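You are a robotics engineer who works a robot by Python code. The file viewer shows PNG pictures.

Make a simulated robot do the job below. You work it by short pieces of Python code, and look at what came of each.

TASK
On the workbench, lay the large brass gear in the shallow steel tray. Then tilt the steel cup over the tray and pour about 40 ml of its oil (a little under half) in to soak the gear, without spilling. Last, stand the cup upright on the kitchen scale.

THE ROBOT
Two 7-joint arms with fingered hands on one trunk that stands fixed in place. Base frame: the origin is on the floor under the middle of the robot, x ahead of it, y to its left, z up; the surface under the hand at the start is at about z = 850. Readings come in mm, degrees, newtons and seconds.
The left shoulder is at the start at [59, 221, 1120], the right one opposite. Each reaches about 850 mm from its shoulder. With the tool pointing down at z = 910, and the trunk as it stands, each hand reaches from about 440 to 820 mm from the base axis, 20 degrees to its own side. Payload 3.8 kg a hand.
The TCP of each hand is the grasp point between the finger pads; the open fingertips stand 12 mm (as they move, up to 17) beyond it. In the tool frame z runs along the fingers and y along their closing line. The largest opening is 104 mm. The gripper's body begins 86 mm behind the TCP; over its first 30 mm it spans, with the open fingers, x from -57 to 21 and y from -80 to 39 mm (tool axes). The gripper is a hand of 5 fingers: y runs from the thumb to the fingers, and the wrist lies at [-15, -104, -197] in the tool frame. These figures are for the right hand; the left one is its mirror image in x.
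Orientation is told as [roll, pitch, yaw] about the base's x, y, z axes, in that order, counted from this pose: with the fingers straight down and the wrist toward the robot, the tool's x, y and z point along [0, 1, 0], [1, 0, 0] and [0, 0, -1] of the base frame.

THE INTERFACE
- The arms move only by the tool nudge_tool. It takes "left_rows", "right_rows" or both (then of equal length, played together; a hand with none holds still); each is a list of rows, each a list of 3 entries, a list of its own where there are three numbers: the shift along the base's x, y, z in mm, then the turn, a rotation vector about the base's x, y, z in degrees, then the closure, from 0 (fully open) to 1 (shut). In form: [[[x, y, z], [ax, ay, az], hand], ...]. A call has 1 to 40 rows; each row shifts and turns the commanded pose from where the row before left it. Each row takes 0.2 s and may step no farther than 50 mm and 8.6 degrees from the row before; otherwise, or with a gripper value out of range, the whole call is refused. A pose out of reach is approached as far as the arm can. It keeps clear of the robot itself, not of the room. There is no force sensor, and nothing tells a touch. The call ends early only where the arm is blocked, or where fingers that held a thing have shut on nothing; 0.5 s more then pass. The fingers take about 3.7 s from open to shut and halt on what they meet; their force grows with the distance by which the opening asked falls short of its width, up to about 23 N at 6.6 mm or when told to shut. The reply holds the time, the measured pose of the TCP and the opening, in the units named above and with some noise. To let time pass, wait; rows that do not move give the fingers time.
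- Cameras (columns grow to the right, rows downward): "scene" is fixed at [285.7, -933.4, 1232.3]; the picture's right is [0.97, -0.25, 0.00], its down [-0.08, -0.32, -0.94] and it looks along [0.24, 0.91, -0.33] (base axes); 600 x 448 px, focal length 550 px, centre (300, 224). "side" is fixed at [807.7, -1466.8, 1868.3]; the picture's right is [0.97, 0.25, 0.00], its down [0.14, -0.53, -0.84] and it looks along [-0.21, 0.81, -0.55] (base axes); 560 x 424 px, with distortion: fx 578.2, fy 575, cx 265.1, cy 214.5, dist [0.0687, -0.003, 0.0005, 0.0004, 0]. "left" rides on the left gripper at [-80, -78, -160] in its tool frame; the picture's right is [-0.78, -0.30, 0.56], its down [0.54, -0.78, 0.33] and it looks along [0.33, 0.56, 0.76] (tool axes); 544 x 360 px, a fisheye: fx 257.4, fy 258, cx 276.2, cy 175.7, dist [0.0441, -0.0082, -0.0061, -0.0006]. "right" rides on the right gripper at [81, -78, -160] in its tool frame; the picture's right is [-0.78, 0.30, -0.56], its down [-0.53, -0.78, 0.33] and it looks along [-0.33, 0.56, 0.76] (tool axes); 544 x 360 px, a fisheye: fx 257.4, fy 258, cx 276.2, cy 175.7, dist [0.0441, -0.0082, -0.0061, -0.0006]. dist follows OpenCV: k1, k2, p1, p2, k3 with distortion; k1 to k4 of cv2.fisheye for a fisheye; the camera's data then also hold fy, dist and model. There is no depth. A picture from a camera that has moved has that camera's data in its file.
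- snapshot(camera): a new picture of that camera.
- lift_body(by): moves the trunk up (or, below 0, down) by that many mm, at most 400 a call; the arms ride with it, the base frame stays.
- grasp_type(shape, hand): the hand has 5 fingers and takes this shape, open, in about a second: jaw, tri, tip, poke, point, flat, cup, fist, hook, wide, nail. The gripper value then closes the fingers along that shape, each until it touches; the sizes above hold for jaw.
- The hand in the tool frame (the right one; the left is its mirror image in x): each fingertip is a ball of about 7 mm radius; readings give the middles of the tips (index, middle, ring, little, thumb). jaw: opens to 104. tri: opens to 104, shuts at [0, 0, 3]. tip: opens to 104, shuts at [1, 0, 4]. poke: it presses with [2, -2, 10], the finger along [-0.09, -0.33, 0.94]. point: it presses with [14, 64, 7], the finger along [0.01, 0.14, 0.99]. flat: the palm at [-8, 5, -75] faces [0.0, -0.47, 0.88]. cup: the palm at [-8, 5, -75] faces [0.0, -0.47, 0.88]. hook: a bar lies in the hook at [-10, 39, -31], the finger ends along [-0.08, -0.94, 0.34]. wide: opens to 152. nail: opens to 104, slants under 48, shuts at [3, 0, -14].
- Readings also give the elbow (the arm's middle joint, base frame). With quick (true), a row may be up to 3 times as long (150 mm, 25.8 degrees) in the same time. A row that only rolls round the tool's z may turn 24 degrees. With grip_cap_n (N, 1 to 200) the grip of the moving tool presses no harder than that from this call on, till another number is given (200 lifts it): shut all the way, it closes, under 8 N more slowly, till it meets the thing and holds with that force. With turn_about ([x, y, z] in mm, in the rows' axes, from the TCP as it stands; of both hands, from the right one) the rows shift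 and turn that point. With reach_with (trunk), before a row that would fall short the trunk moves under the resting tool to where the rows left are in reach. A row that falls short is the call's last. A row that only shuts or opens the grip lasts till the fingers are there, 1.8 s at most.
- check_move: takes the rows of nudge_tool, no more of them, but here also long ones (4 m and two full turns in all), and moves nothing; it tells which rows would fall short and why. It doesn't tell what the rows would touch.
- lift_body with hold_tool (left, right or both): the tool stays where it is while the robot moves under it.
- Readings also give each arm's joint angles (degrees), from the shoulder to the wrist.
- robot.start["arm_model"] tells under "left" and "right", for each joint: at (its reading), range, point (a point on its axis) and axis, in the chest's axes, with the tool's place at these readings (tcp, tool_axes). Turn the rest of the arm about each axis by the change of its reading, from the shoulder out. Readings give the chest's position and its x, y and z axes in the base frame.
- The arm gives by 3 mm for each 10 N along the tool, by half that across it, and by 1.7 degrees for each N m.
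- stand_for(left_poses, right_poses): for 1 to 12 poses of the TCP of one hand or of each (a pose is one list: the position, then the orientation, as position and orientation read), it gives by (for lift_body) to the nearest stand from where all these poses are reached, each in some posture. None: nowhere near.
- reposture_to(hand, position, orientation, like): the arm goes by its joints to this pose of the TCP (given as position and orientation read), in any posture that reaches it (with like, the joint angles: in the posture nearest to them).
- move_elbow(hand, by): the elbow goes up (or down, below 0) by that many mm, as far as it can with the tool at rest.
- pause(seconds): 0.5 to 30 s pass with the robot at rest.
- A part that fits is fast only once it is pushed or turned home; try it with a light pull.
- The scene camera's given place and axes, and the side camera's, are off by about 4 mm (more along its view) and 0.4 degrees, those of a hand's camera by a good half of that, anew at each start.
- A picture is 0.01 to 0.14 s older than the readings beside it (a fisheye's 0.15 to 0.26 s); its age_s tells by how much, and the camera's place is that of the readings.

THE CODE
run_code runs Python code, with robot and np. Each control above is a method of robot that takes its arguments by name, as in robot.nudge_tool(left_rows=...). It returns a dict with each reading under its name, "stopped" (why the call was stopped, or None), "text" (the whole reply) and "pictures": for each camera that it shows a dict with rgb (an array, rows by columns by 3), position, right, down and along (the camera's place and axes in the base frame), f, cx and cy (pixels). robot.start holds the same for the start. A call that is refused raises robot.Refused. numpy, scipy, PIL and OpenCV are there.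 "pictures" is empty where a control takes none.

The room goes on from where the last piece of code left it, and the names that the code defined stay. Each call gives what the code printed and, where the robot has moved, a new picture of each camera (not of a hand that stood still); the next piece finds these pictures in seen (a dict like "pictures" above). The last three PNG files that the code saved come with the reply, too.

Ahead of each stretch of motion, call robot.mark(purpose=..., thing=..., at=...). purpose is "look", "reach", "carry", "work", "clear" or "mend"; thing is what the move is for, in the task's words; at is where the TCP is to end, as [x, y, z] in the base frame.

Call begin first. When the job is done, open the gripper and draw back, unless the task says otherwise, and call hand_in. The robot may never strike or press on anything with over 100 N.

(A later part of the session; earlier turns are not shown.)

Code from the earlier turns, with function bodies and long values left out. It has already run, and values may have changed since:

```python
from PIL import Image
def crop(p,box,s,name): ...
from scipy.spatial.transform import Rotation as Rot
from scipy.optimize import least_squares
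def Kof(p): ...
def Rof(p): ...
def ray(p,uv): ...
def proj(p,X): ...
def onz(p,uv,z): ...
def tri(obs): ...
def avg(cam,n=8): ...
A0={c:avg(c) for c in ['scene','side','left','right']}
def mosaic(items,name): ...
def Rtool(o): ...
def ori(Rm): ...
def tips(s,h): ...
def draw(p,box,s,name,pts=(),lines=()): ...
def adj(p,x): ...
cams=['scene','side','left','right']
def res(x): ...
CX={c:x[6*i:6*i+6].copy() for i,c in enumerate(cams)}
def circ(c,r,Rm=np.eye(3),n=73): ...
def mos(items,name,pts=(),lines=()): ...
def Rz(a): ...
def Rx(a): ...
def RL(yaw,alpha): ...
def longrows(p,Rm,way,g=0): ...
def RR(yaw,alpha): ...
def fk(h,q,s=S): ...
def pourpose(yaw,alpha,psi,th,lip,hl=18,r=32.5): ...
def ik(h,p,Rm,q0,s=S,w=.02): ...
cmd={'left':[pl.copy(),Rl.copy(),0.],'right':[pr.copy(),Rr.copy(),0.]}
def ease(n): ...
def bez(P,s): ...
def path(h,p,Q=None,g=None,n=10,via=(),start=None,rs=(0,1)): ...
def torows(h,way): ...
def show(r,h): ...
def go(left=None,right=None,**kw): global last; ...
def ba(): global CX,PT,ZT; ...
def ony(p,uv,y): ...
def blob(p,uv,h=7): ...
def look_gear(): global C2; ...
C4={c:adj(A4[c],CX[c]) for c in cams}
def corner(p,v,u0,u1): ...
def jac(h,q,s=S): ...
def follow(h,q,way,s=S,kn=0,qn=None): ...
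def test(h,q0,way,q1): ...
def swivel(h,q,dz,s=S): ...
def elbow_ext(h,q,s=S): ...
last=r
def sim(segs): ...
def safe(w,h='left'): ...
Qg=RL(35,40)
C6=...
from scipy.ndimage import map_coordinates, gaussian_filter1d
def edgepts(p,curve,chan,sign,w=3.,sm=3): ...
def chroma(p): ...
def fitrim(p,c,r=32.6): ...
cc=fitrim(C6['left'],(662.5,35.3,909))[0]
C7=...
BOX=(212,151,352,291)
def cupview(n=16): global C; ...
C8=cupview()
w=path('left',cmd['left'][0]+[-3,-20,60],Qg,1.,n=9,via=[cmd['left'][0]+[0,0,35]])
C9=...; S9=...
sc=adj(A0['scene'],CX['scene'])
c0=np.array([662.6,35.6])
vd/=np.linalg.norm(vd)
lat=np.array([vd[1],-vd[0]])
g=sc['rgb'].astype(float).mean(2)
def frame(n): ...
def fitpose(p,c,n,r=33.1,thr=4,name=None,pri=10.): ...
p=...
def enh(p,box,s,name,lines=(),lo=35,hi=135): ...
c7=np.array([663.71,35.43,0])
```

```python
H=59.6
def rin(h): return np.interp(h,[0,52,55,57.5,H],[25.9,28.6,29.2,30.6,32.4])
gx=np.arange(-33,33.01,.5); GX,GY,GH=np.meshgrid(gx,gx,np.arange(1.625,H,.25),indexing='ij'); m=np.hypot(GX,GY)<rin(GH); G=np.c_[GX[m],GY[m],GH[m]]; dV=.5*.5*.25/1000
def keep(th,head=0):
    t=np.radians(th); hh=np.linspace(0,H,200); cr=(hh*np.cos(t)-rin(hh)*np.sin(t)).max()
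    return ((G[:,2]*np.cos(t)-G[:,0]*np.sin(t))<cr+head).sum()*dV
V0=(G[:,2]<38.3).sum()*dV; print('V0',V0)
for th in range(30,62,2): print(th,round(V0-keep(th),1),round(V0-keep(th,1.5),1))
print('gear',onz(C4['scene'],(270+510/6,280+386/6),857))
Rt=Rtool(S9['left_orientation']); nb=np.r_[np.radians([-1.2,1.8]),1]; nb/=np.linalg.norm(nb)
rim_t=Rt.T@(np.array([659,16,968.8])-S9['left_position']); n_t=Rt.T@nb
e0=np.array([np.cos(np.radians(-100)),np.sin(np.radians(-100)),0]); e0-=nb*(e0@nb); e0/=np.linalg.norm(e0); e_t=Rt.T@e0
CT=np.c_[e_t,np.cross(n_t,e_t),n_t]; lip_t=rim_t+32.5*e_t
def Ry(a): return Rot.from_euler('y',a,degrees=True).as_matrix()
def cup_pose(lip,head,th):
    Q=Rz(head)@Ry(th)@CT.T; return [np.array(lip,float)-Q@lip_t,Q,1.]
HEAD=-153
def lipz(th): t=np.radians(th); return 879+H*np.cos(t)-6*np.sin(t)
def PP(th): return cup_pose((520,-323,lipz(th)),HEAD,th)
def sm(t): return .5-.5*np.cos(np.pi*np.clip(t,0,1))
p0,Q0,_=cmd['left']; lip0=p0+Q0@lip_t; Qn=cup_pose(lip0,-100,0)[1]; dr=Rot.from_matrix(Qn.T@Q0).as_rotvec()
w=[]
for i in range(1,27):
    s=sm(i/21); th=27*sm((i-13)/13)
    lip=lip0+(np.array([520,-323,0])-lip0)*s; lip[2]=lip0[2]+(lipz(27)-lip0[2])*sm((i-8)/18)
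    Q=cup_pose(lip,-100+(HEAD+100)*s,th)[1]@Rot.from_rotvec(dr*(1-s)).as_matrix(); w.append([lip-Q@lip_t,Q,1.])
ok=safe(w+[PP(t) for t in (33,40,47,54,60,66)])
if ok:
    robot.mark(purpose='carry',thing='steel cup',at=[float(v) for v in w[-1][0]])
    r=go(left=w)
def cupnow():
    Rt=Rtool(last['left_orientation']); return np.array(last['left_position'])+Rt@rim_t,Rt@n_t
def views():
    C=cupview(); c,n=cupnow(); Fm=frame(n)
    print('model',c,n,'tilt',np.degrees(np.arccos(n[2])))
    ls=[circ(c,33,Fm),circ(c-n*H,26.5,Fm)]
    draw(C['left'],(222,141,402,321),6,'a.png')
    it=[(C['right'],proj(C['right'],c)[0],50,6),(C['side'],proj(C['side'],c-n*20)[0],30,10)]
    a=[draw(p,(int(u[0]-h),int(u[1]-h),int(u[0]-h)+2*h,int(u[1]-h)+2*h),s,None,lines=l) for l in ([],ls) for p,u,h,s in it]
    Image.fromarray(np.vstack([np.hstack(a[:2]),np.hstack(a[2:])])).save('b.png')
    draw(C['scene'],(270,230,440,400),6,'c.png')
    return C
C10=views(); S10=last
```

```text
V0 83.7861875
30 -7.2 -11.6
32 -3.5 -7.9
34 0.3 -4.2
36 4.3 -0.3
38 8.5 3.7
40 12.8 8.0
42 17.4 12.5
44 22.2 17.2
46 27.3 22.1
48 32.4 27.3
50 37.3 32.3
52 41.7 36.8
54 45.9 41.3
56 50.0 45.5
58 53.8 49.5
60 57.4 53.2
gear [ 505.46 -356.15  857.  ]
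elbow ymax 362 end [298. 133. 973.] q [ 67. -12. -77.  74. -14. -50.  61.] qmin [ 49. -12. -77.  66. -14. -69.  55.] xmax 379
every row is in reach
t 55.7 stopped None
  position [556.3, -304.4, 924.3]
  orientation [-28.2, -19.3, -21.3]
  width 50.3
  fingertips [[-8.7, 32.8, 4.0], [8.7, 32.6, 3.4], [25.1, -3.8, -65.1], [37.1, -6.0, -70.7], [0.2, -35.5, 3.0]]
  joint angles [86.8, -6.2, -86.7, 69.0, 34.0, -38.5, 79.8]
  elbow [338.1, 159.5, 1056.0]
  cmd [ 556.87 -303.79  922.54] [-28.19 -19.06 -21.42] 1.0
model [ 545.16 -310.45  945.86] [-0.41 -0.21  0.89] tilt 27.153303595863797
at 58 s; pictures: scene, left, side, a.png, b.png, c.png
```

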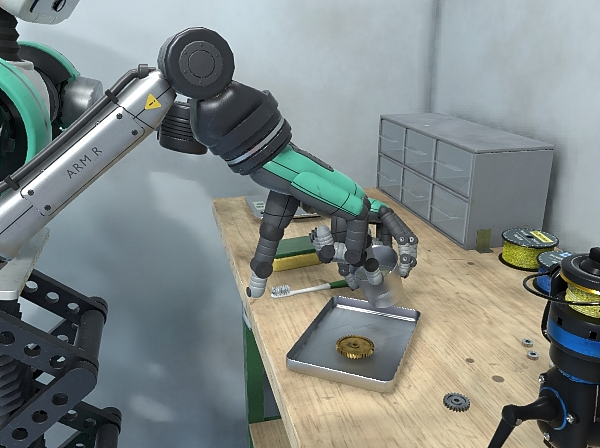

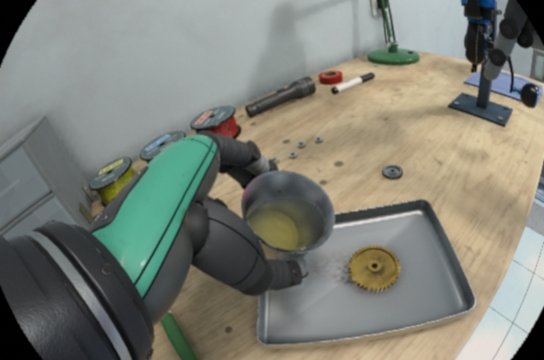

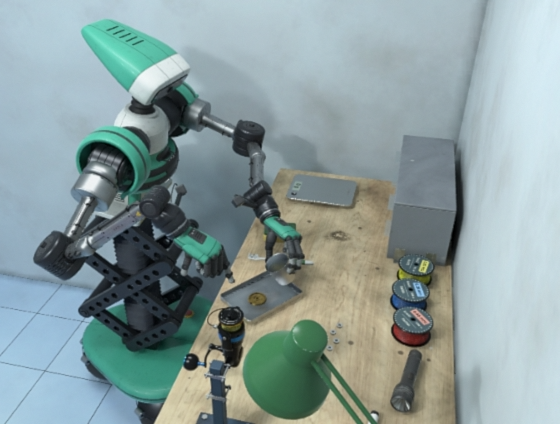

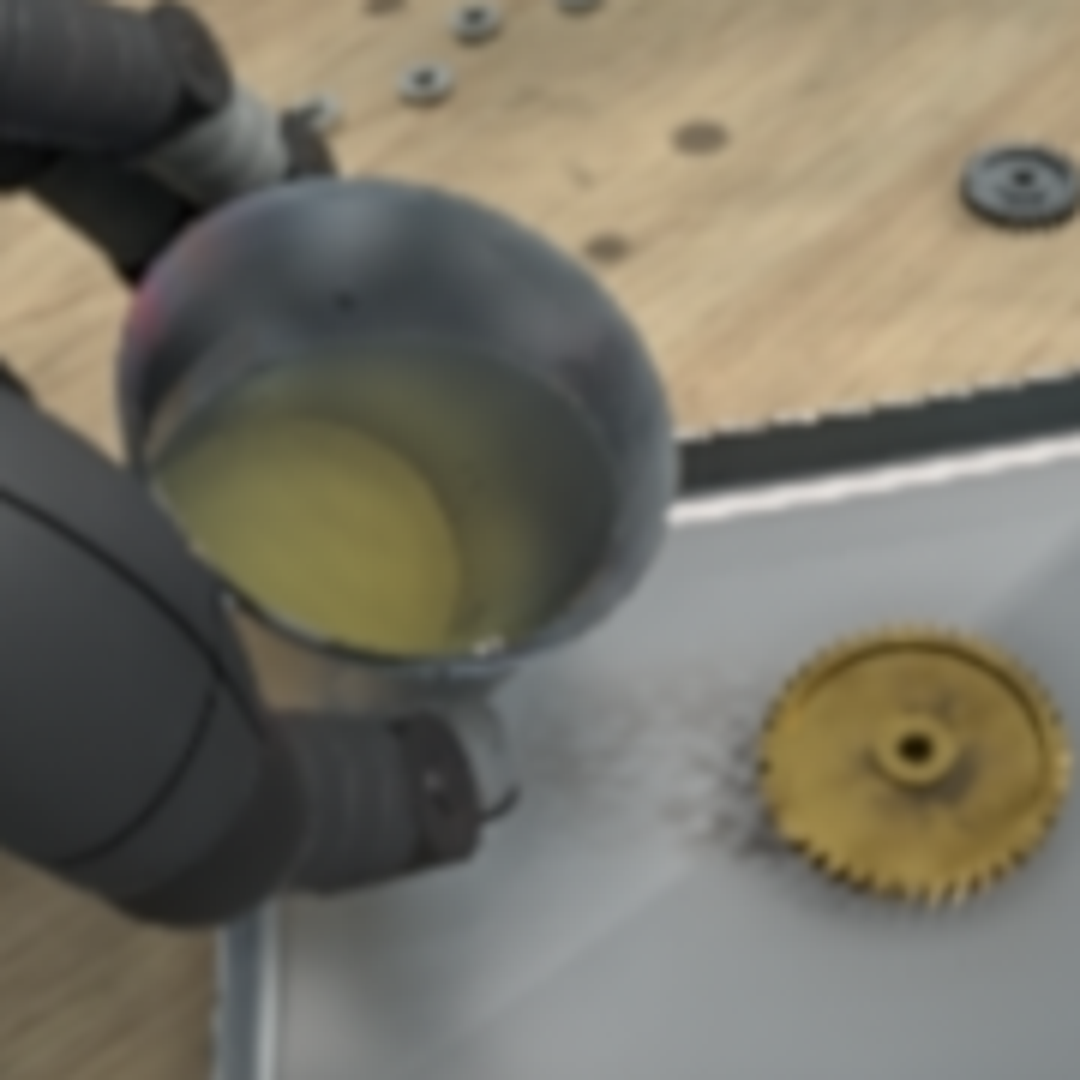

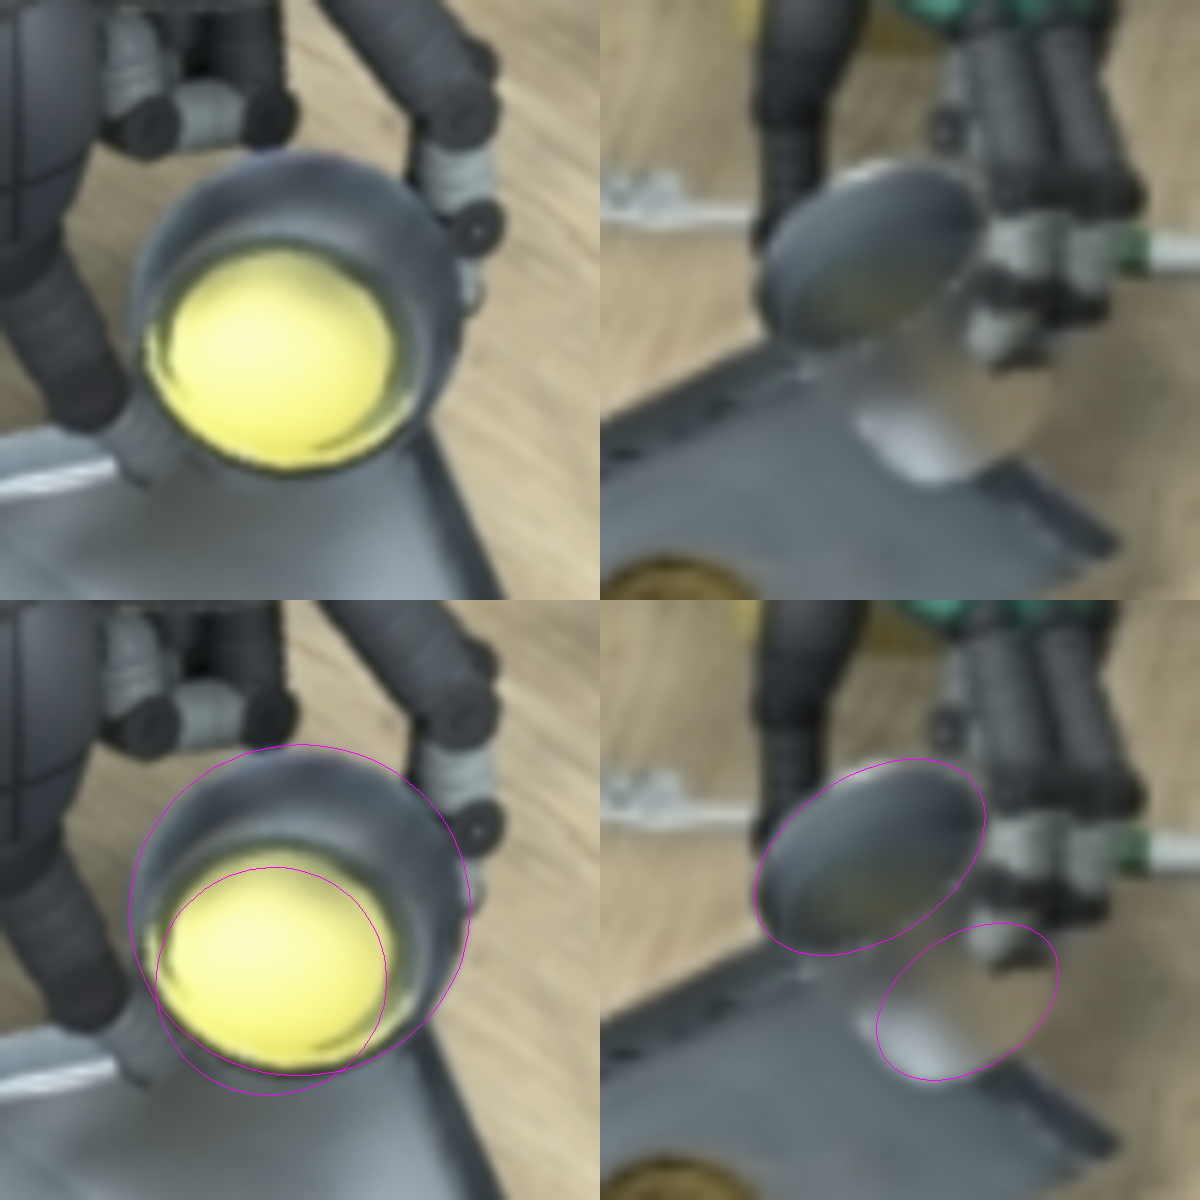

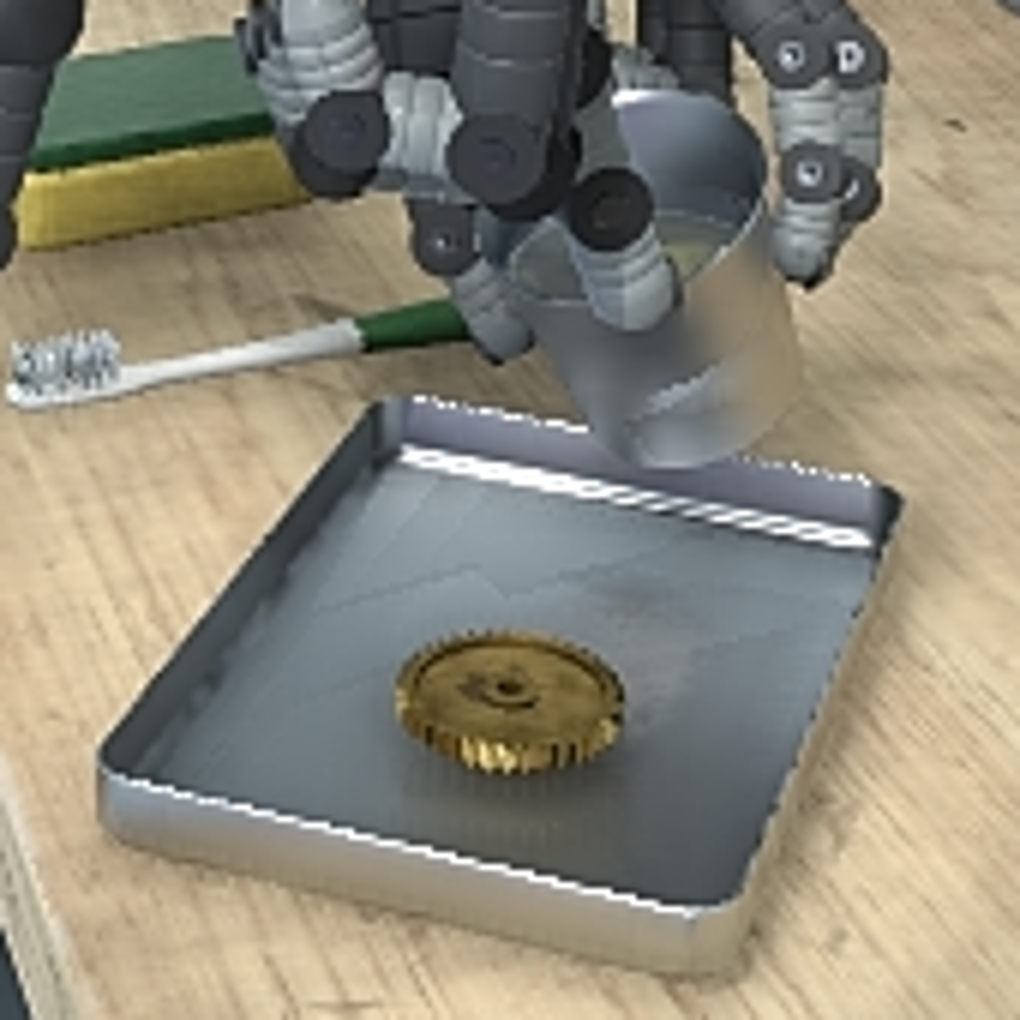

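```python
def levelfor(c,n,Vv):
    Fm=frame(n); z=(c-n*H)[2]+G@Fm[2]; return np.sort(z)[int(Vv/dV)]
def volat(c,n,zl):
    Fm=frame(n); return (((c-n*H)[2]+G@Fm[2])<zl).sum()*dV
def outline(c,n,zl):
    Fm=frame(n); b=c-n*H; t=np.linspace(0,2*np.pi,145); U=np.c_[np.cos(t),np.sin(t)]@Fm[:,:2].T; h=np.full(len(t),30.)
    for i in range(40): h=np.clip((zl-b[2]-rin(h)*U[:,2])/n[2],1.5,H)
    return b+U*rin(h)[:,None]+h[:,None]*n
def over(C,c,n,Vs,name,rim=True):
    Fm=frame(n); ls=([circ(c,33,Fm)] if rim else [])+[outline(c,n,levelfor(c,n,v)) for v in Vs]; ims=[]
    for k,h,s in [('left',55,6),('right',33,10),('scene',41,8),('side',22,15)]:
        p=C[k]; u=proj(p,c-n*(0 if k in('left','right') else 25))[0].astype(int)
        im=enh(p,(u[0]-h,u[1]-h,u[0]+h,u[1]+h),s,None,ls+([circ(c-n*H,26.3,Fm)] if rim and k in('scene','side') else []),lo=30,hi=170); ims.append(im[:656,:656])
    Image.fromarray(np.vstack([np.hstack(ims[:2]),np.hstack(ims[2:])])).save(name)
c,n=cupnow(); over(C10,c,n,[V0],'a.png'); over(C10,c,n,[],'b.png',False)
print(levelfor(c,n,V0))
```

```text
926.696038773428
at 58 s; pictures: a.png, b.png
```

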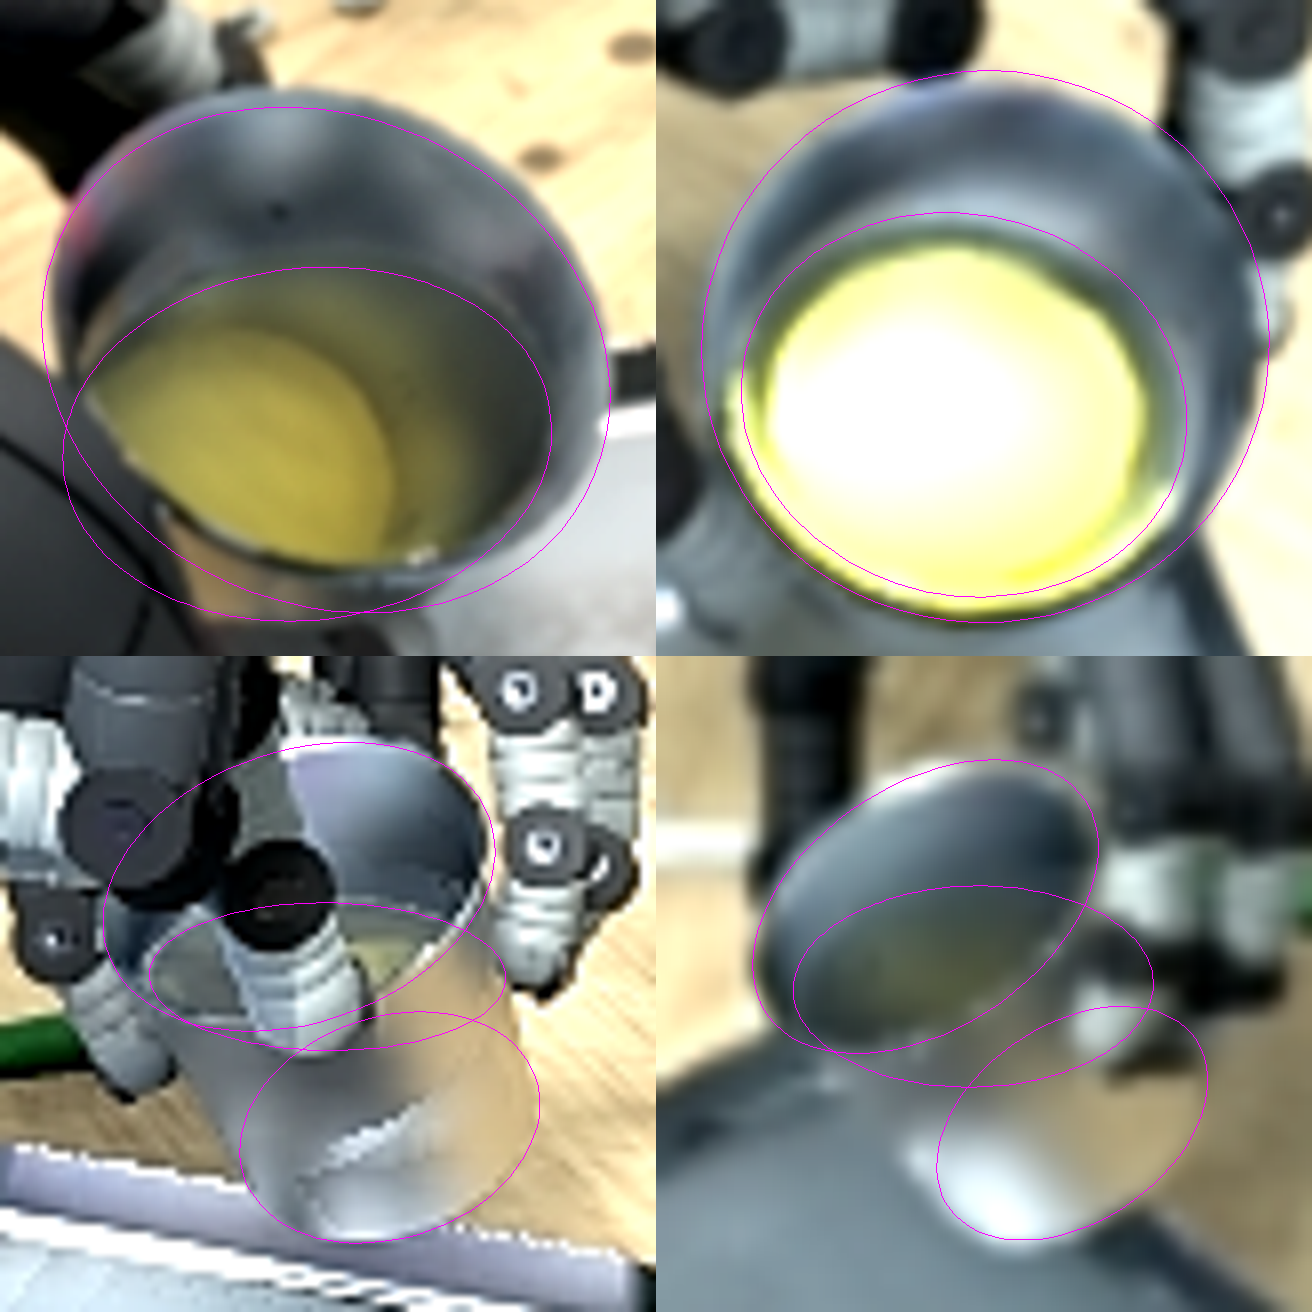

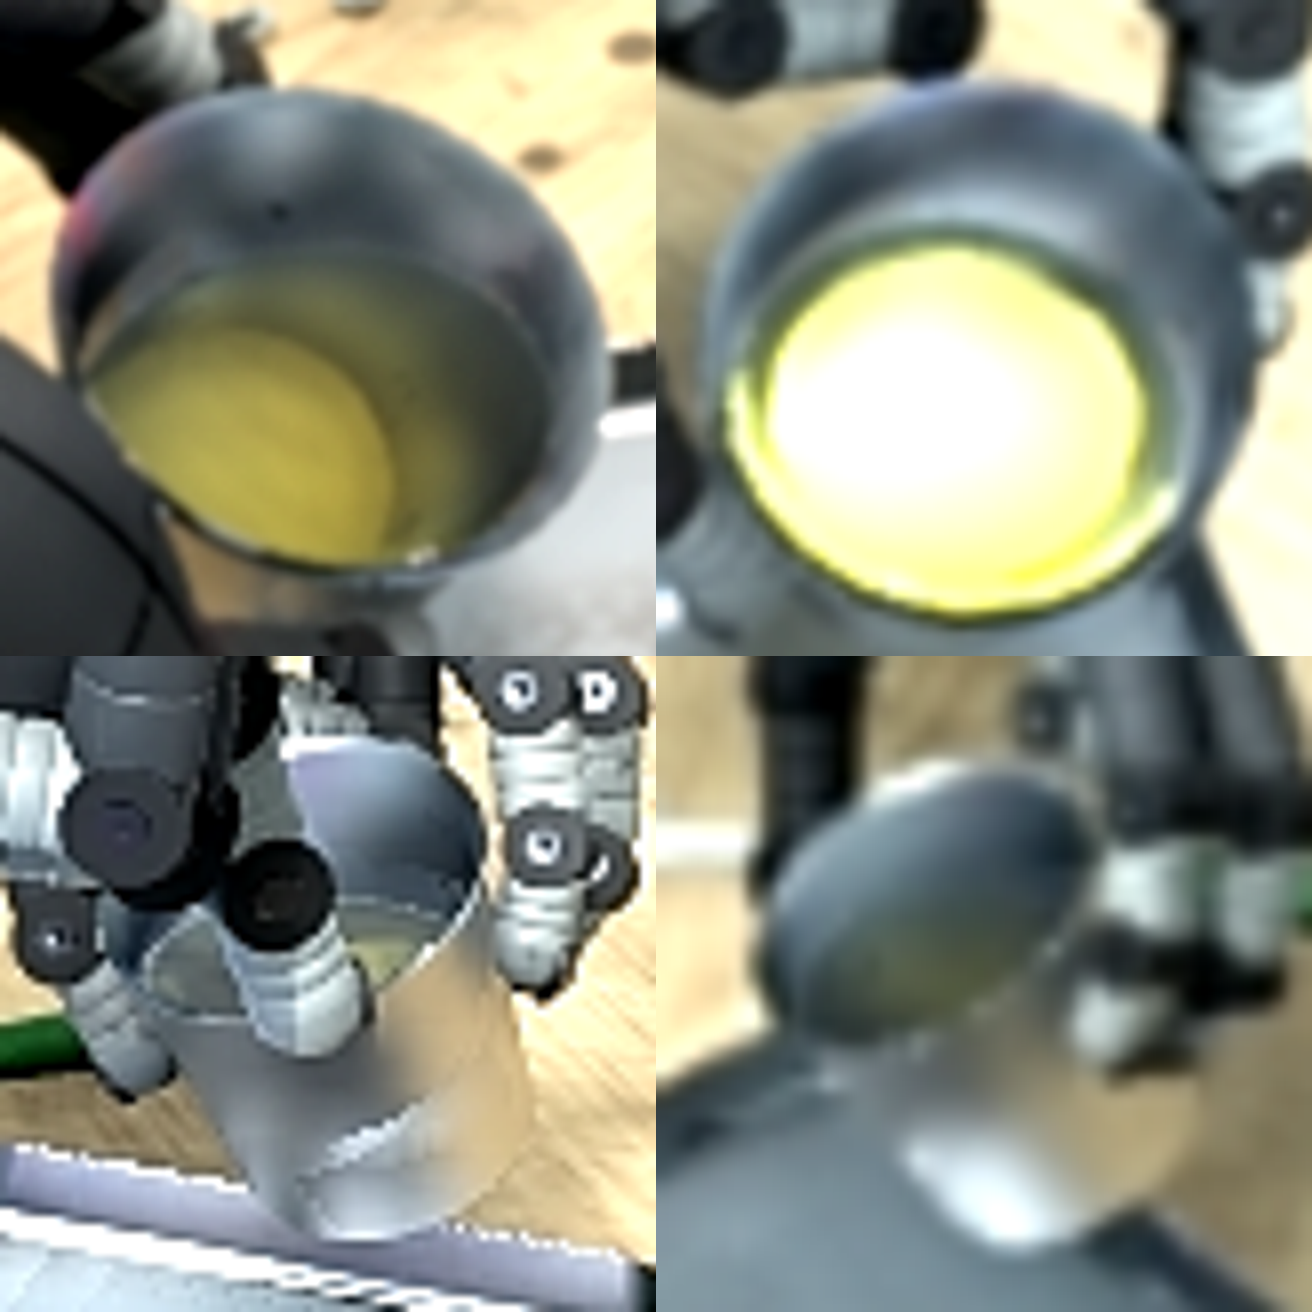

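```python
w=[PP(27+21*s) for s in ease(20)]+[PP(48)]*5
robot.mark(purpose='work',thing='oil from the steel cup into the tray',at=[float(v) for v in w[-1][0]])
print(robot.check_move(left_rows=torows('left',w+[PP(54),PP(60)]))['text'].split('\n')[0])
r=go(left=w)
C11=views(); S11=last
```

```text
every row is in reach
t 63.0 stopped None
  position [556.9, -306.5, 924.3]
  orientation [-10.2, -32.0, -29.3]
  width 50.3
  fingertips [[-8.7, 32.8, 4.0], [8.7, 32.6, 3.4], [25.1, -3.8, -65.1], [37.1, -6.0, -70.7], [0.2, -35.5, 3.0]]
  joint angles [87.9, -8.2, -91.9, 72.6, 14.0, -45.5, 83.5]
  elbow [336.1, 149.2, 1059.1]
  cmd [ 556.6  -303.93  922.94] [ -9.76 -31.98 -29.46] 1.0
model [ 539.71 -315.59  940.04] [-0.66 -0.33  0.67] tilt 47.70407862876204
at 65 s; pictures: scene, left, side, a.png, b.png, c.png
```

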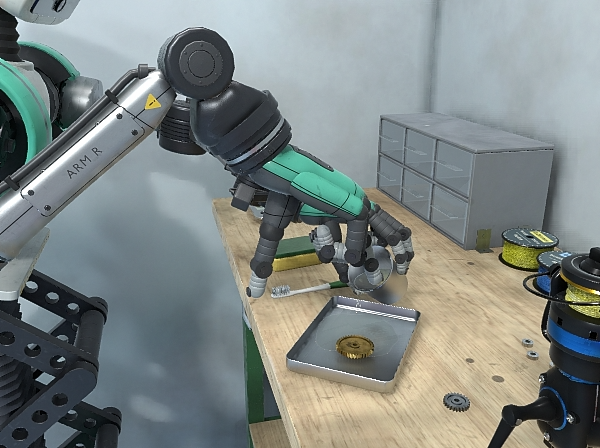

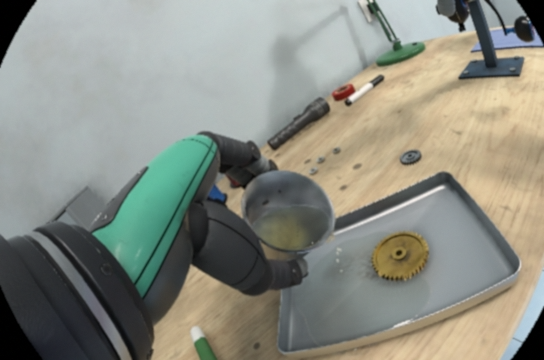

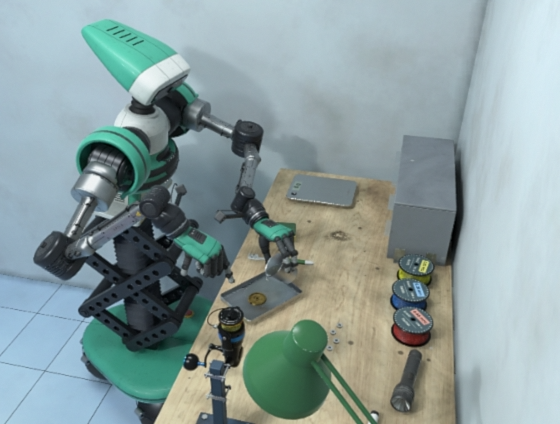

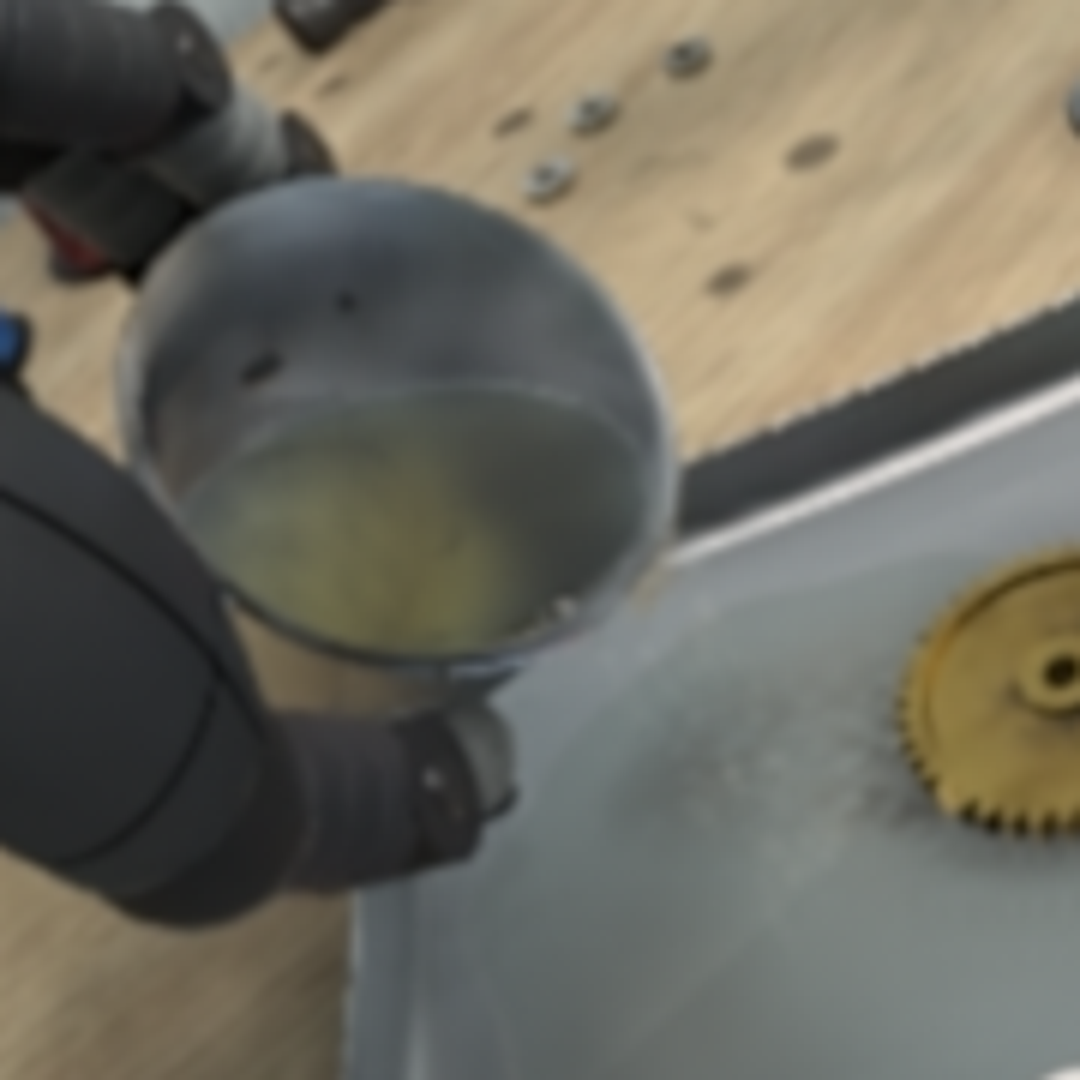

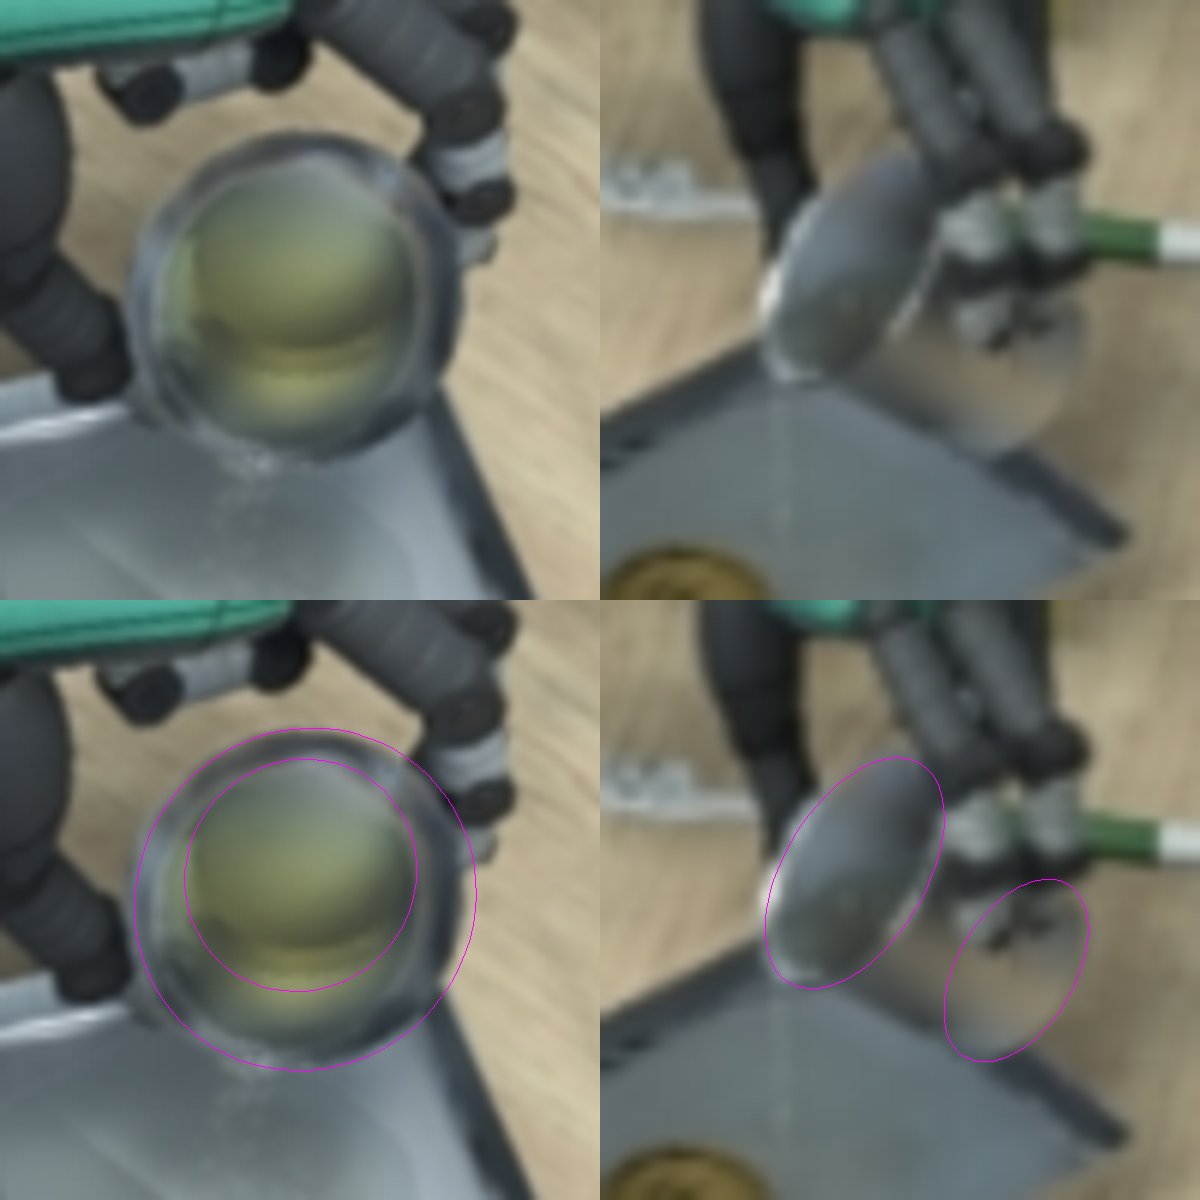

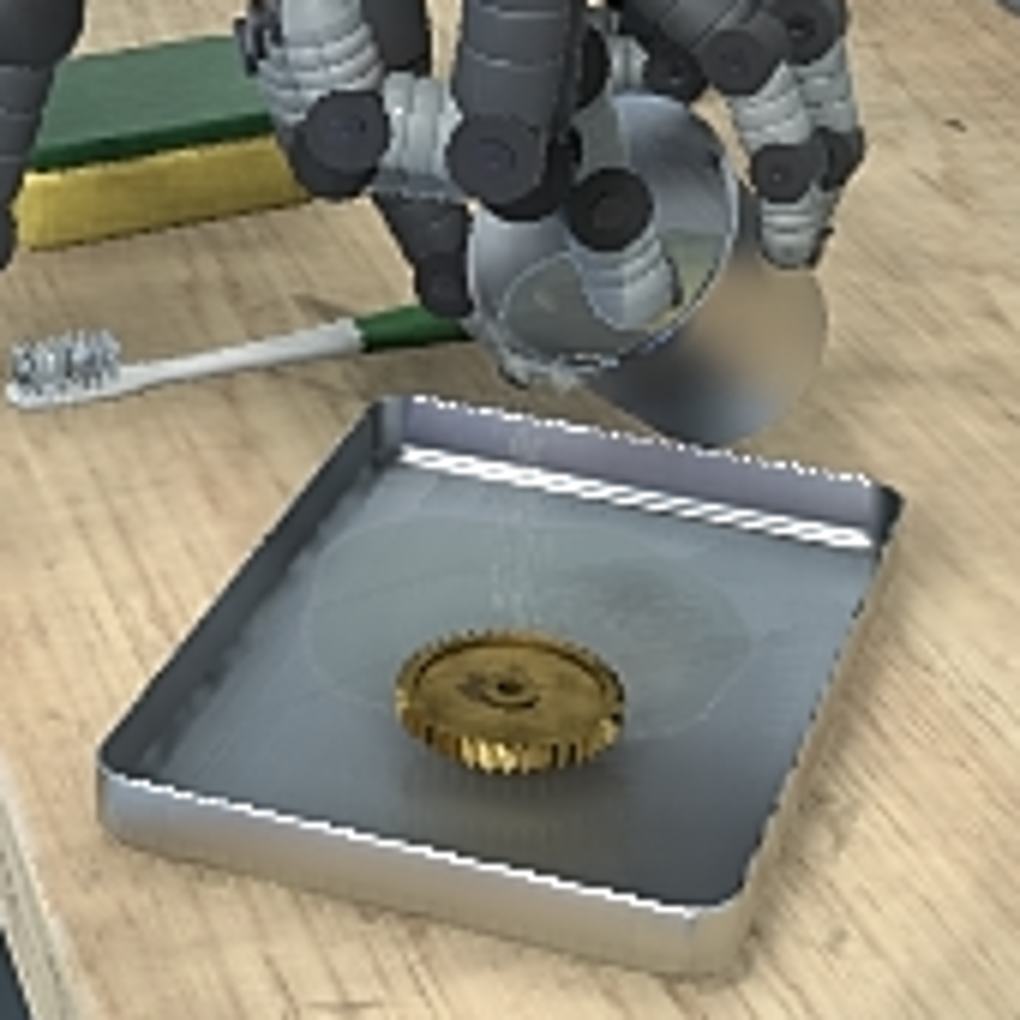

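```python
C12=cupview()
def cam_pose(p,s,dn=(0,0)):
    Rt=Rtool(s['left_orientation']); c=np.array(s['left_position'])+Rt@rim_t; n=Rt@(n_t+CT[:,:2]@np.radians(dn)); return c,n/np.linalg.norm(n)
# rim position in the camera frame, from the pose with the best contrast
for nm,Cc,s in [('9',C9,S9),('10',C10,S10),('12',C12,S11)]:
    p=Cc['left']; c,n=cam_pose(p,s); 
    if nm!='9': c=p['position']+Rof(p).T@ccam
    a=fitpose(p,c,n,pri=.01); b=fitpose(p,a[0],n)
    if nm=='9': ccam=Rof(p)@(a[0]-p['position'])
    print(nm,Rof(p)@(a[0]-p['position']),np.degrees(CT.T@Rtool(s['left_orientation']).T@b[1])[:2],b[2:])
def profile(p,c,n,Vs,az=(-45,45)):
    out=[]; a=p['rgb'].astype(float); Fm=frame(n); zs=np.sort((c-n*H)[2]+G@Fm[2])
    far=c-p['position']; far-=n*(far@n); far/=np.linalg.norm(far); side=np.cross(n,far)
    for v in Vs:
        X=outline(c,n,zs[int(v/dV)]); an=np.degrees(np.arctan2((X-c)@side,(X-c)@far)); X=X[(an>az[0])&(an<az[1])]; u=proj(p,X)
        out.append([map_coordinates(a[...,k],[u[:,1]-.5,u[:,0]-.5],order=1).mean() for k in range(3)])
    return np.array(out)
def measure(p,c,n,lo,hi):
    Vs=np.arange(lo,hi,.5); res=[]
    for az in [(-60,-30),(-30,0),(0,30),(30,60)]:
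        pr_=profile(p,c,n,Vs,az); g=gaussian_filter1d(pr_[:,2],2,order=1,mode='nearest'); res.append(Vs[np.argmax(g)])
    return res
print('7',measure(C7['left'],np.array([663.71,35.43,909]),np.array([0,0,1.]),72,98))
for dn in [(0,0),(-1.5,0),(1.5,0)]:
  for nm,Cc,s,lo,hi in [('9',C9,S9,72,98),('10',C10,S10,72,98),('11',C11,S11,45,75),('12',C12,S11,45,75)]:
    p=Cc['left']; c,n=cam_pose(p,s,dn); c=p['position']+Rof(p).T@ccam
    print(dn,nm,measure(p,c,n,lo,hi))
p=C12['left']; c,n=cam_pose(p,S11); c=p['position']+Rof(p).T@ccam
over(C12,c,n,[58],'a.png'); over(C12,c,n,[],'b.png',False); draw(C12['scene'],(270,230,440,400),6,'c.png')
```

```text
9 [  9.2   21.85 174.64] [ 0.18 -0.64] (106, np.float64(0.07950821188877555))
10 [  9.15  21.94 174.81] [ 0.92 -0.25] (71, np.float64(0.07502777012749817))
12 [  9.14  21.98 173.99] [ 0.62 -0.  ] (82, np.float64(0.09809046444452463))
7 [np.float64(88.5), np.float64(88.5), np.float64(86.0), np.float64(86.5)]
(0, 0) 9 [np.float64(87.5), np.float64(88.0), np.float64(84.5), np.float64(88.5)]
(0, 0) 10 [np.float64(79.5), np.float64(80.5), np.float64(79.0), np.float64(84.0)]
(0, 0) 11 [np.float64(56.0), np.float64(56.0), np.float64(56.5), np.float64(54.5)]
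(0, 0) 12 [np.float64(55.0), np.float64(54.0), np.float64(53.5), np.float64(52.5)]
(-1.5, 0) 9 [np.float64(87.0), np.float64(87.5), np.float64(85.0), np.float64(89.5)]
(-1.5, 0) 10 [np.float64(80.0), np.float64(81.0), np.float64(81.0), np.float64(87.0)]
(-1.5, 0) 11 [np.float64(57.0), np.float64(57.5), np.float64(59.0), np.float64(59.0)]
(-1.5, 0) 12 [np.float64(56.0), np.float64(55.0), np.float64(56.0), np.float64(57.0)]
(1.5, 0) 9 [np.float64(89.0), np.float64(88.0), np.float64(84.0), np.float64(87.5)]
(1.5, 0) 10 [np.float64(79.5), np.float64(80.5), np.float64(77.5), np.float64(81.0)]
(1.5, 0) 11 [np.float64(55.0), np.float64(54.5), np.float64(53.5), np.float64(50.5)]
(1.5, 0) 12 [np.float64(54.0), np.float64(52.5), np.float64(50.5), np.float64(50.5)]
at 70 s; pictures: a.png, b.png, c.png
```

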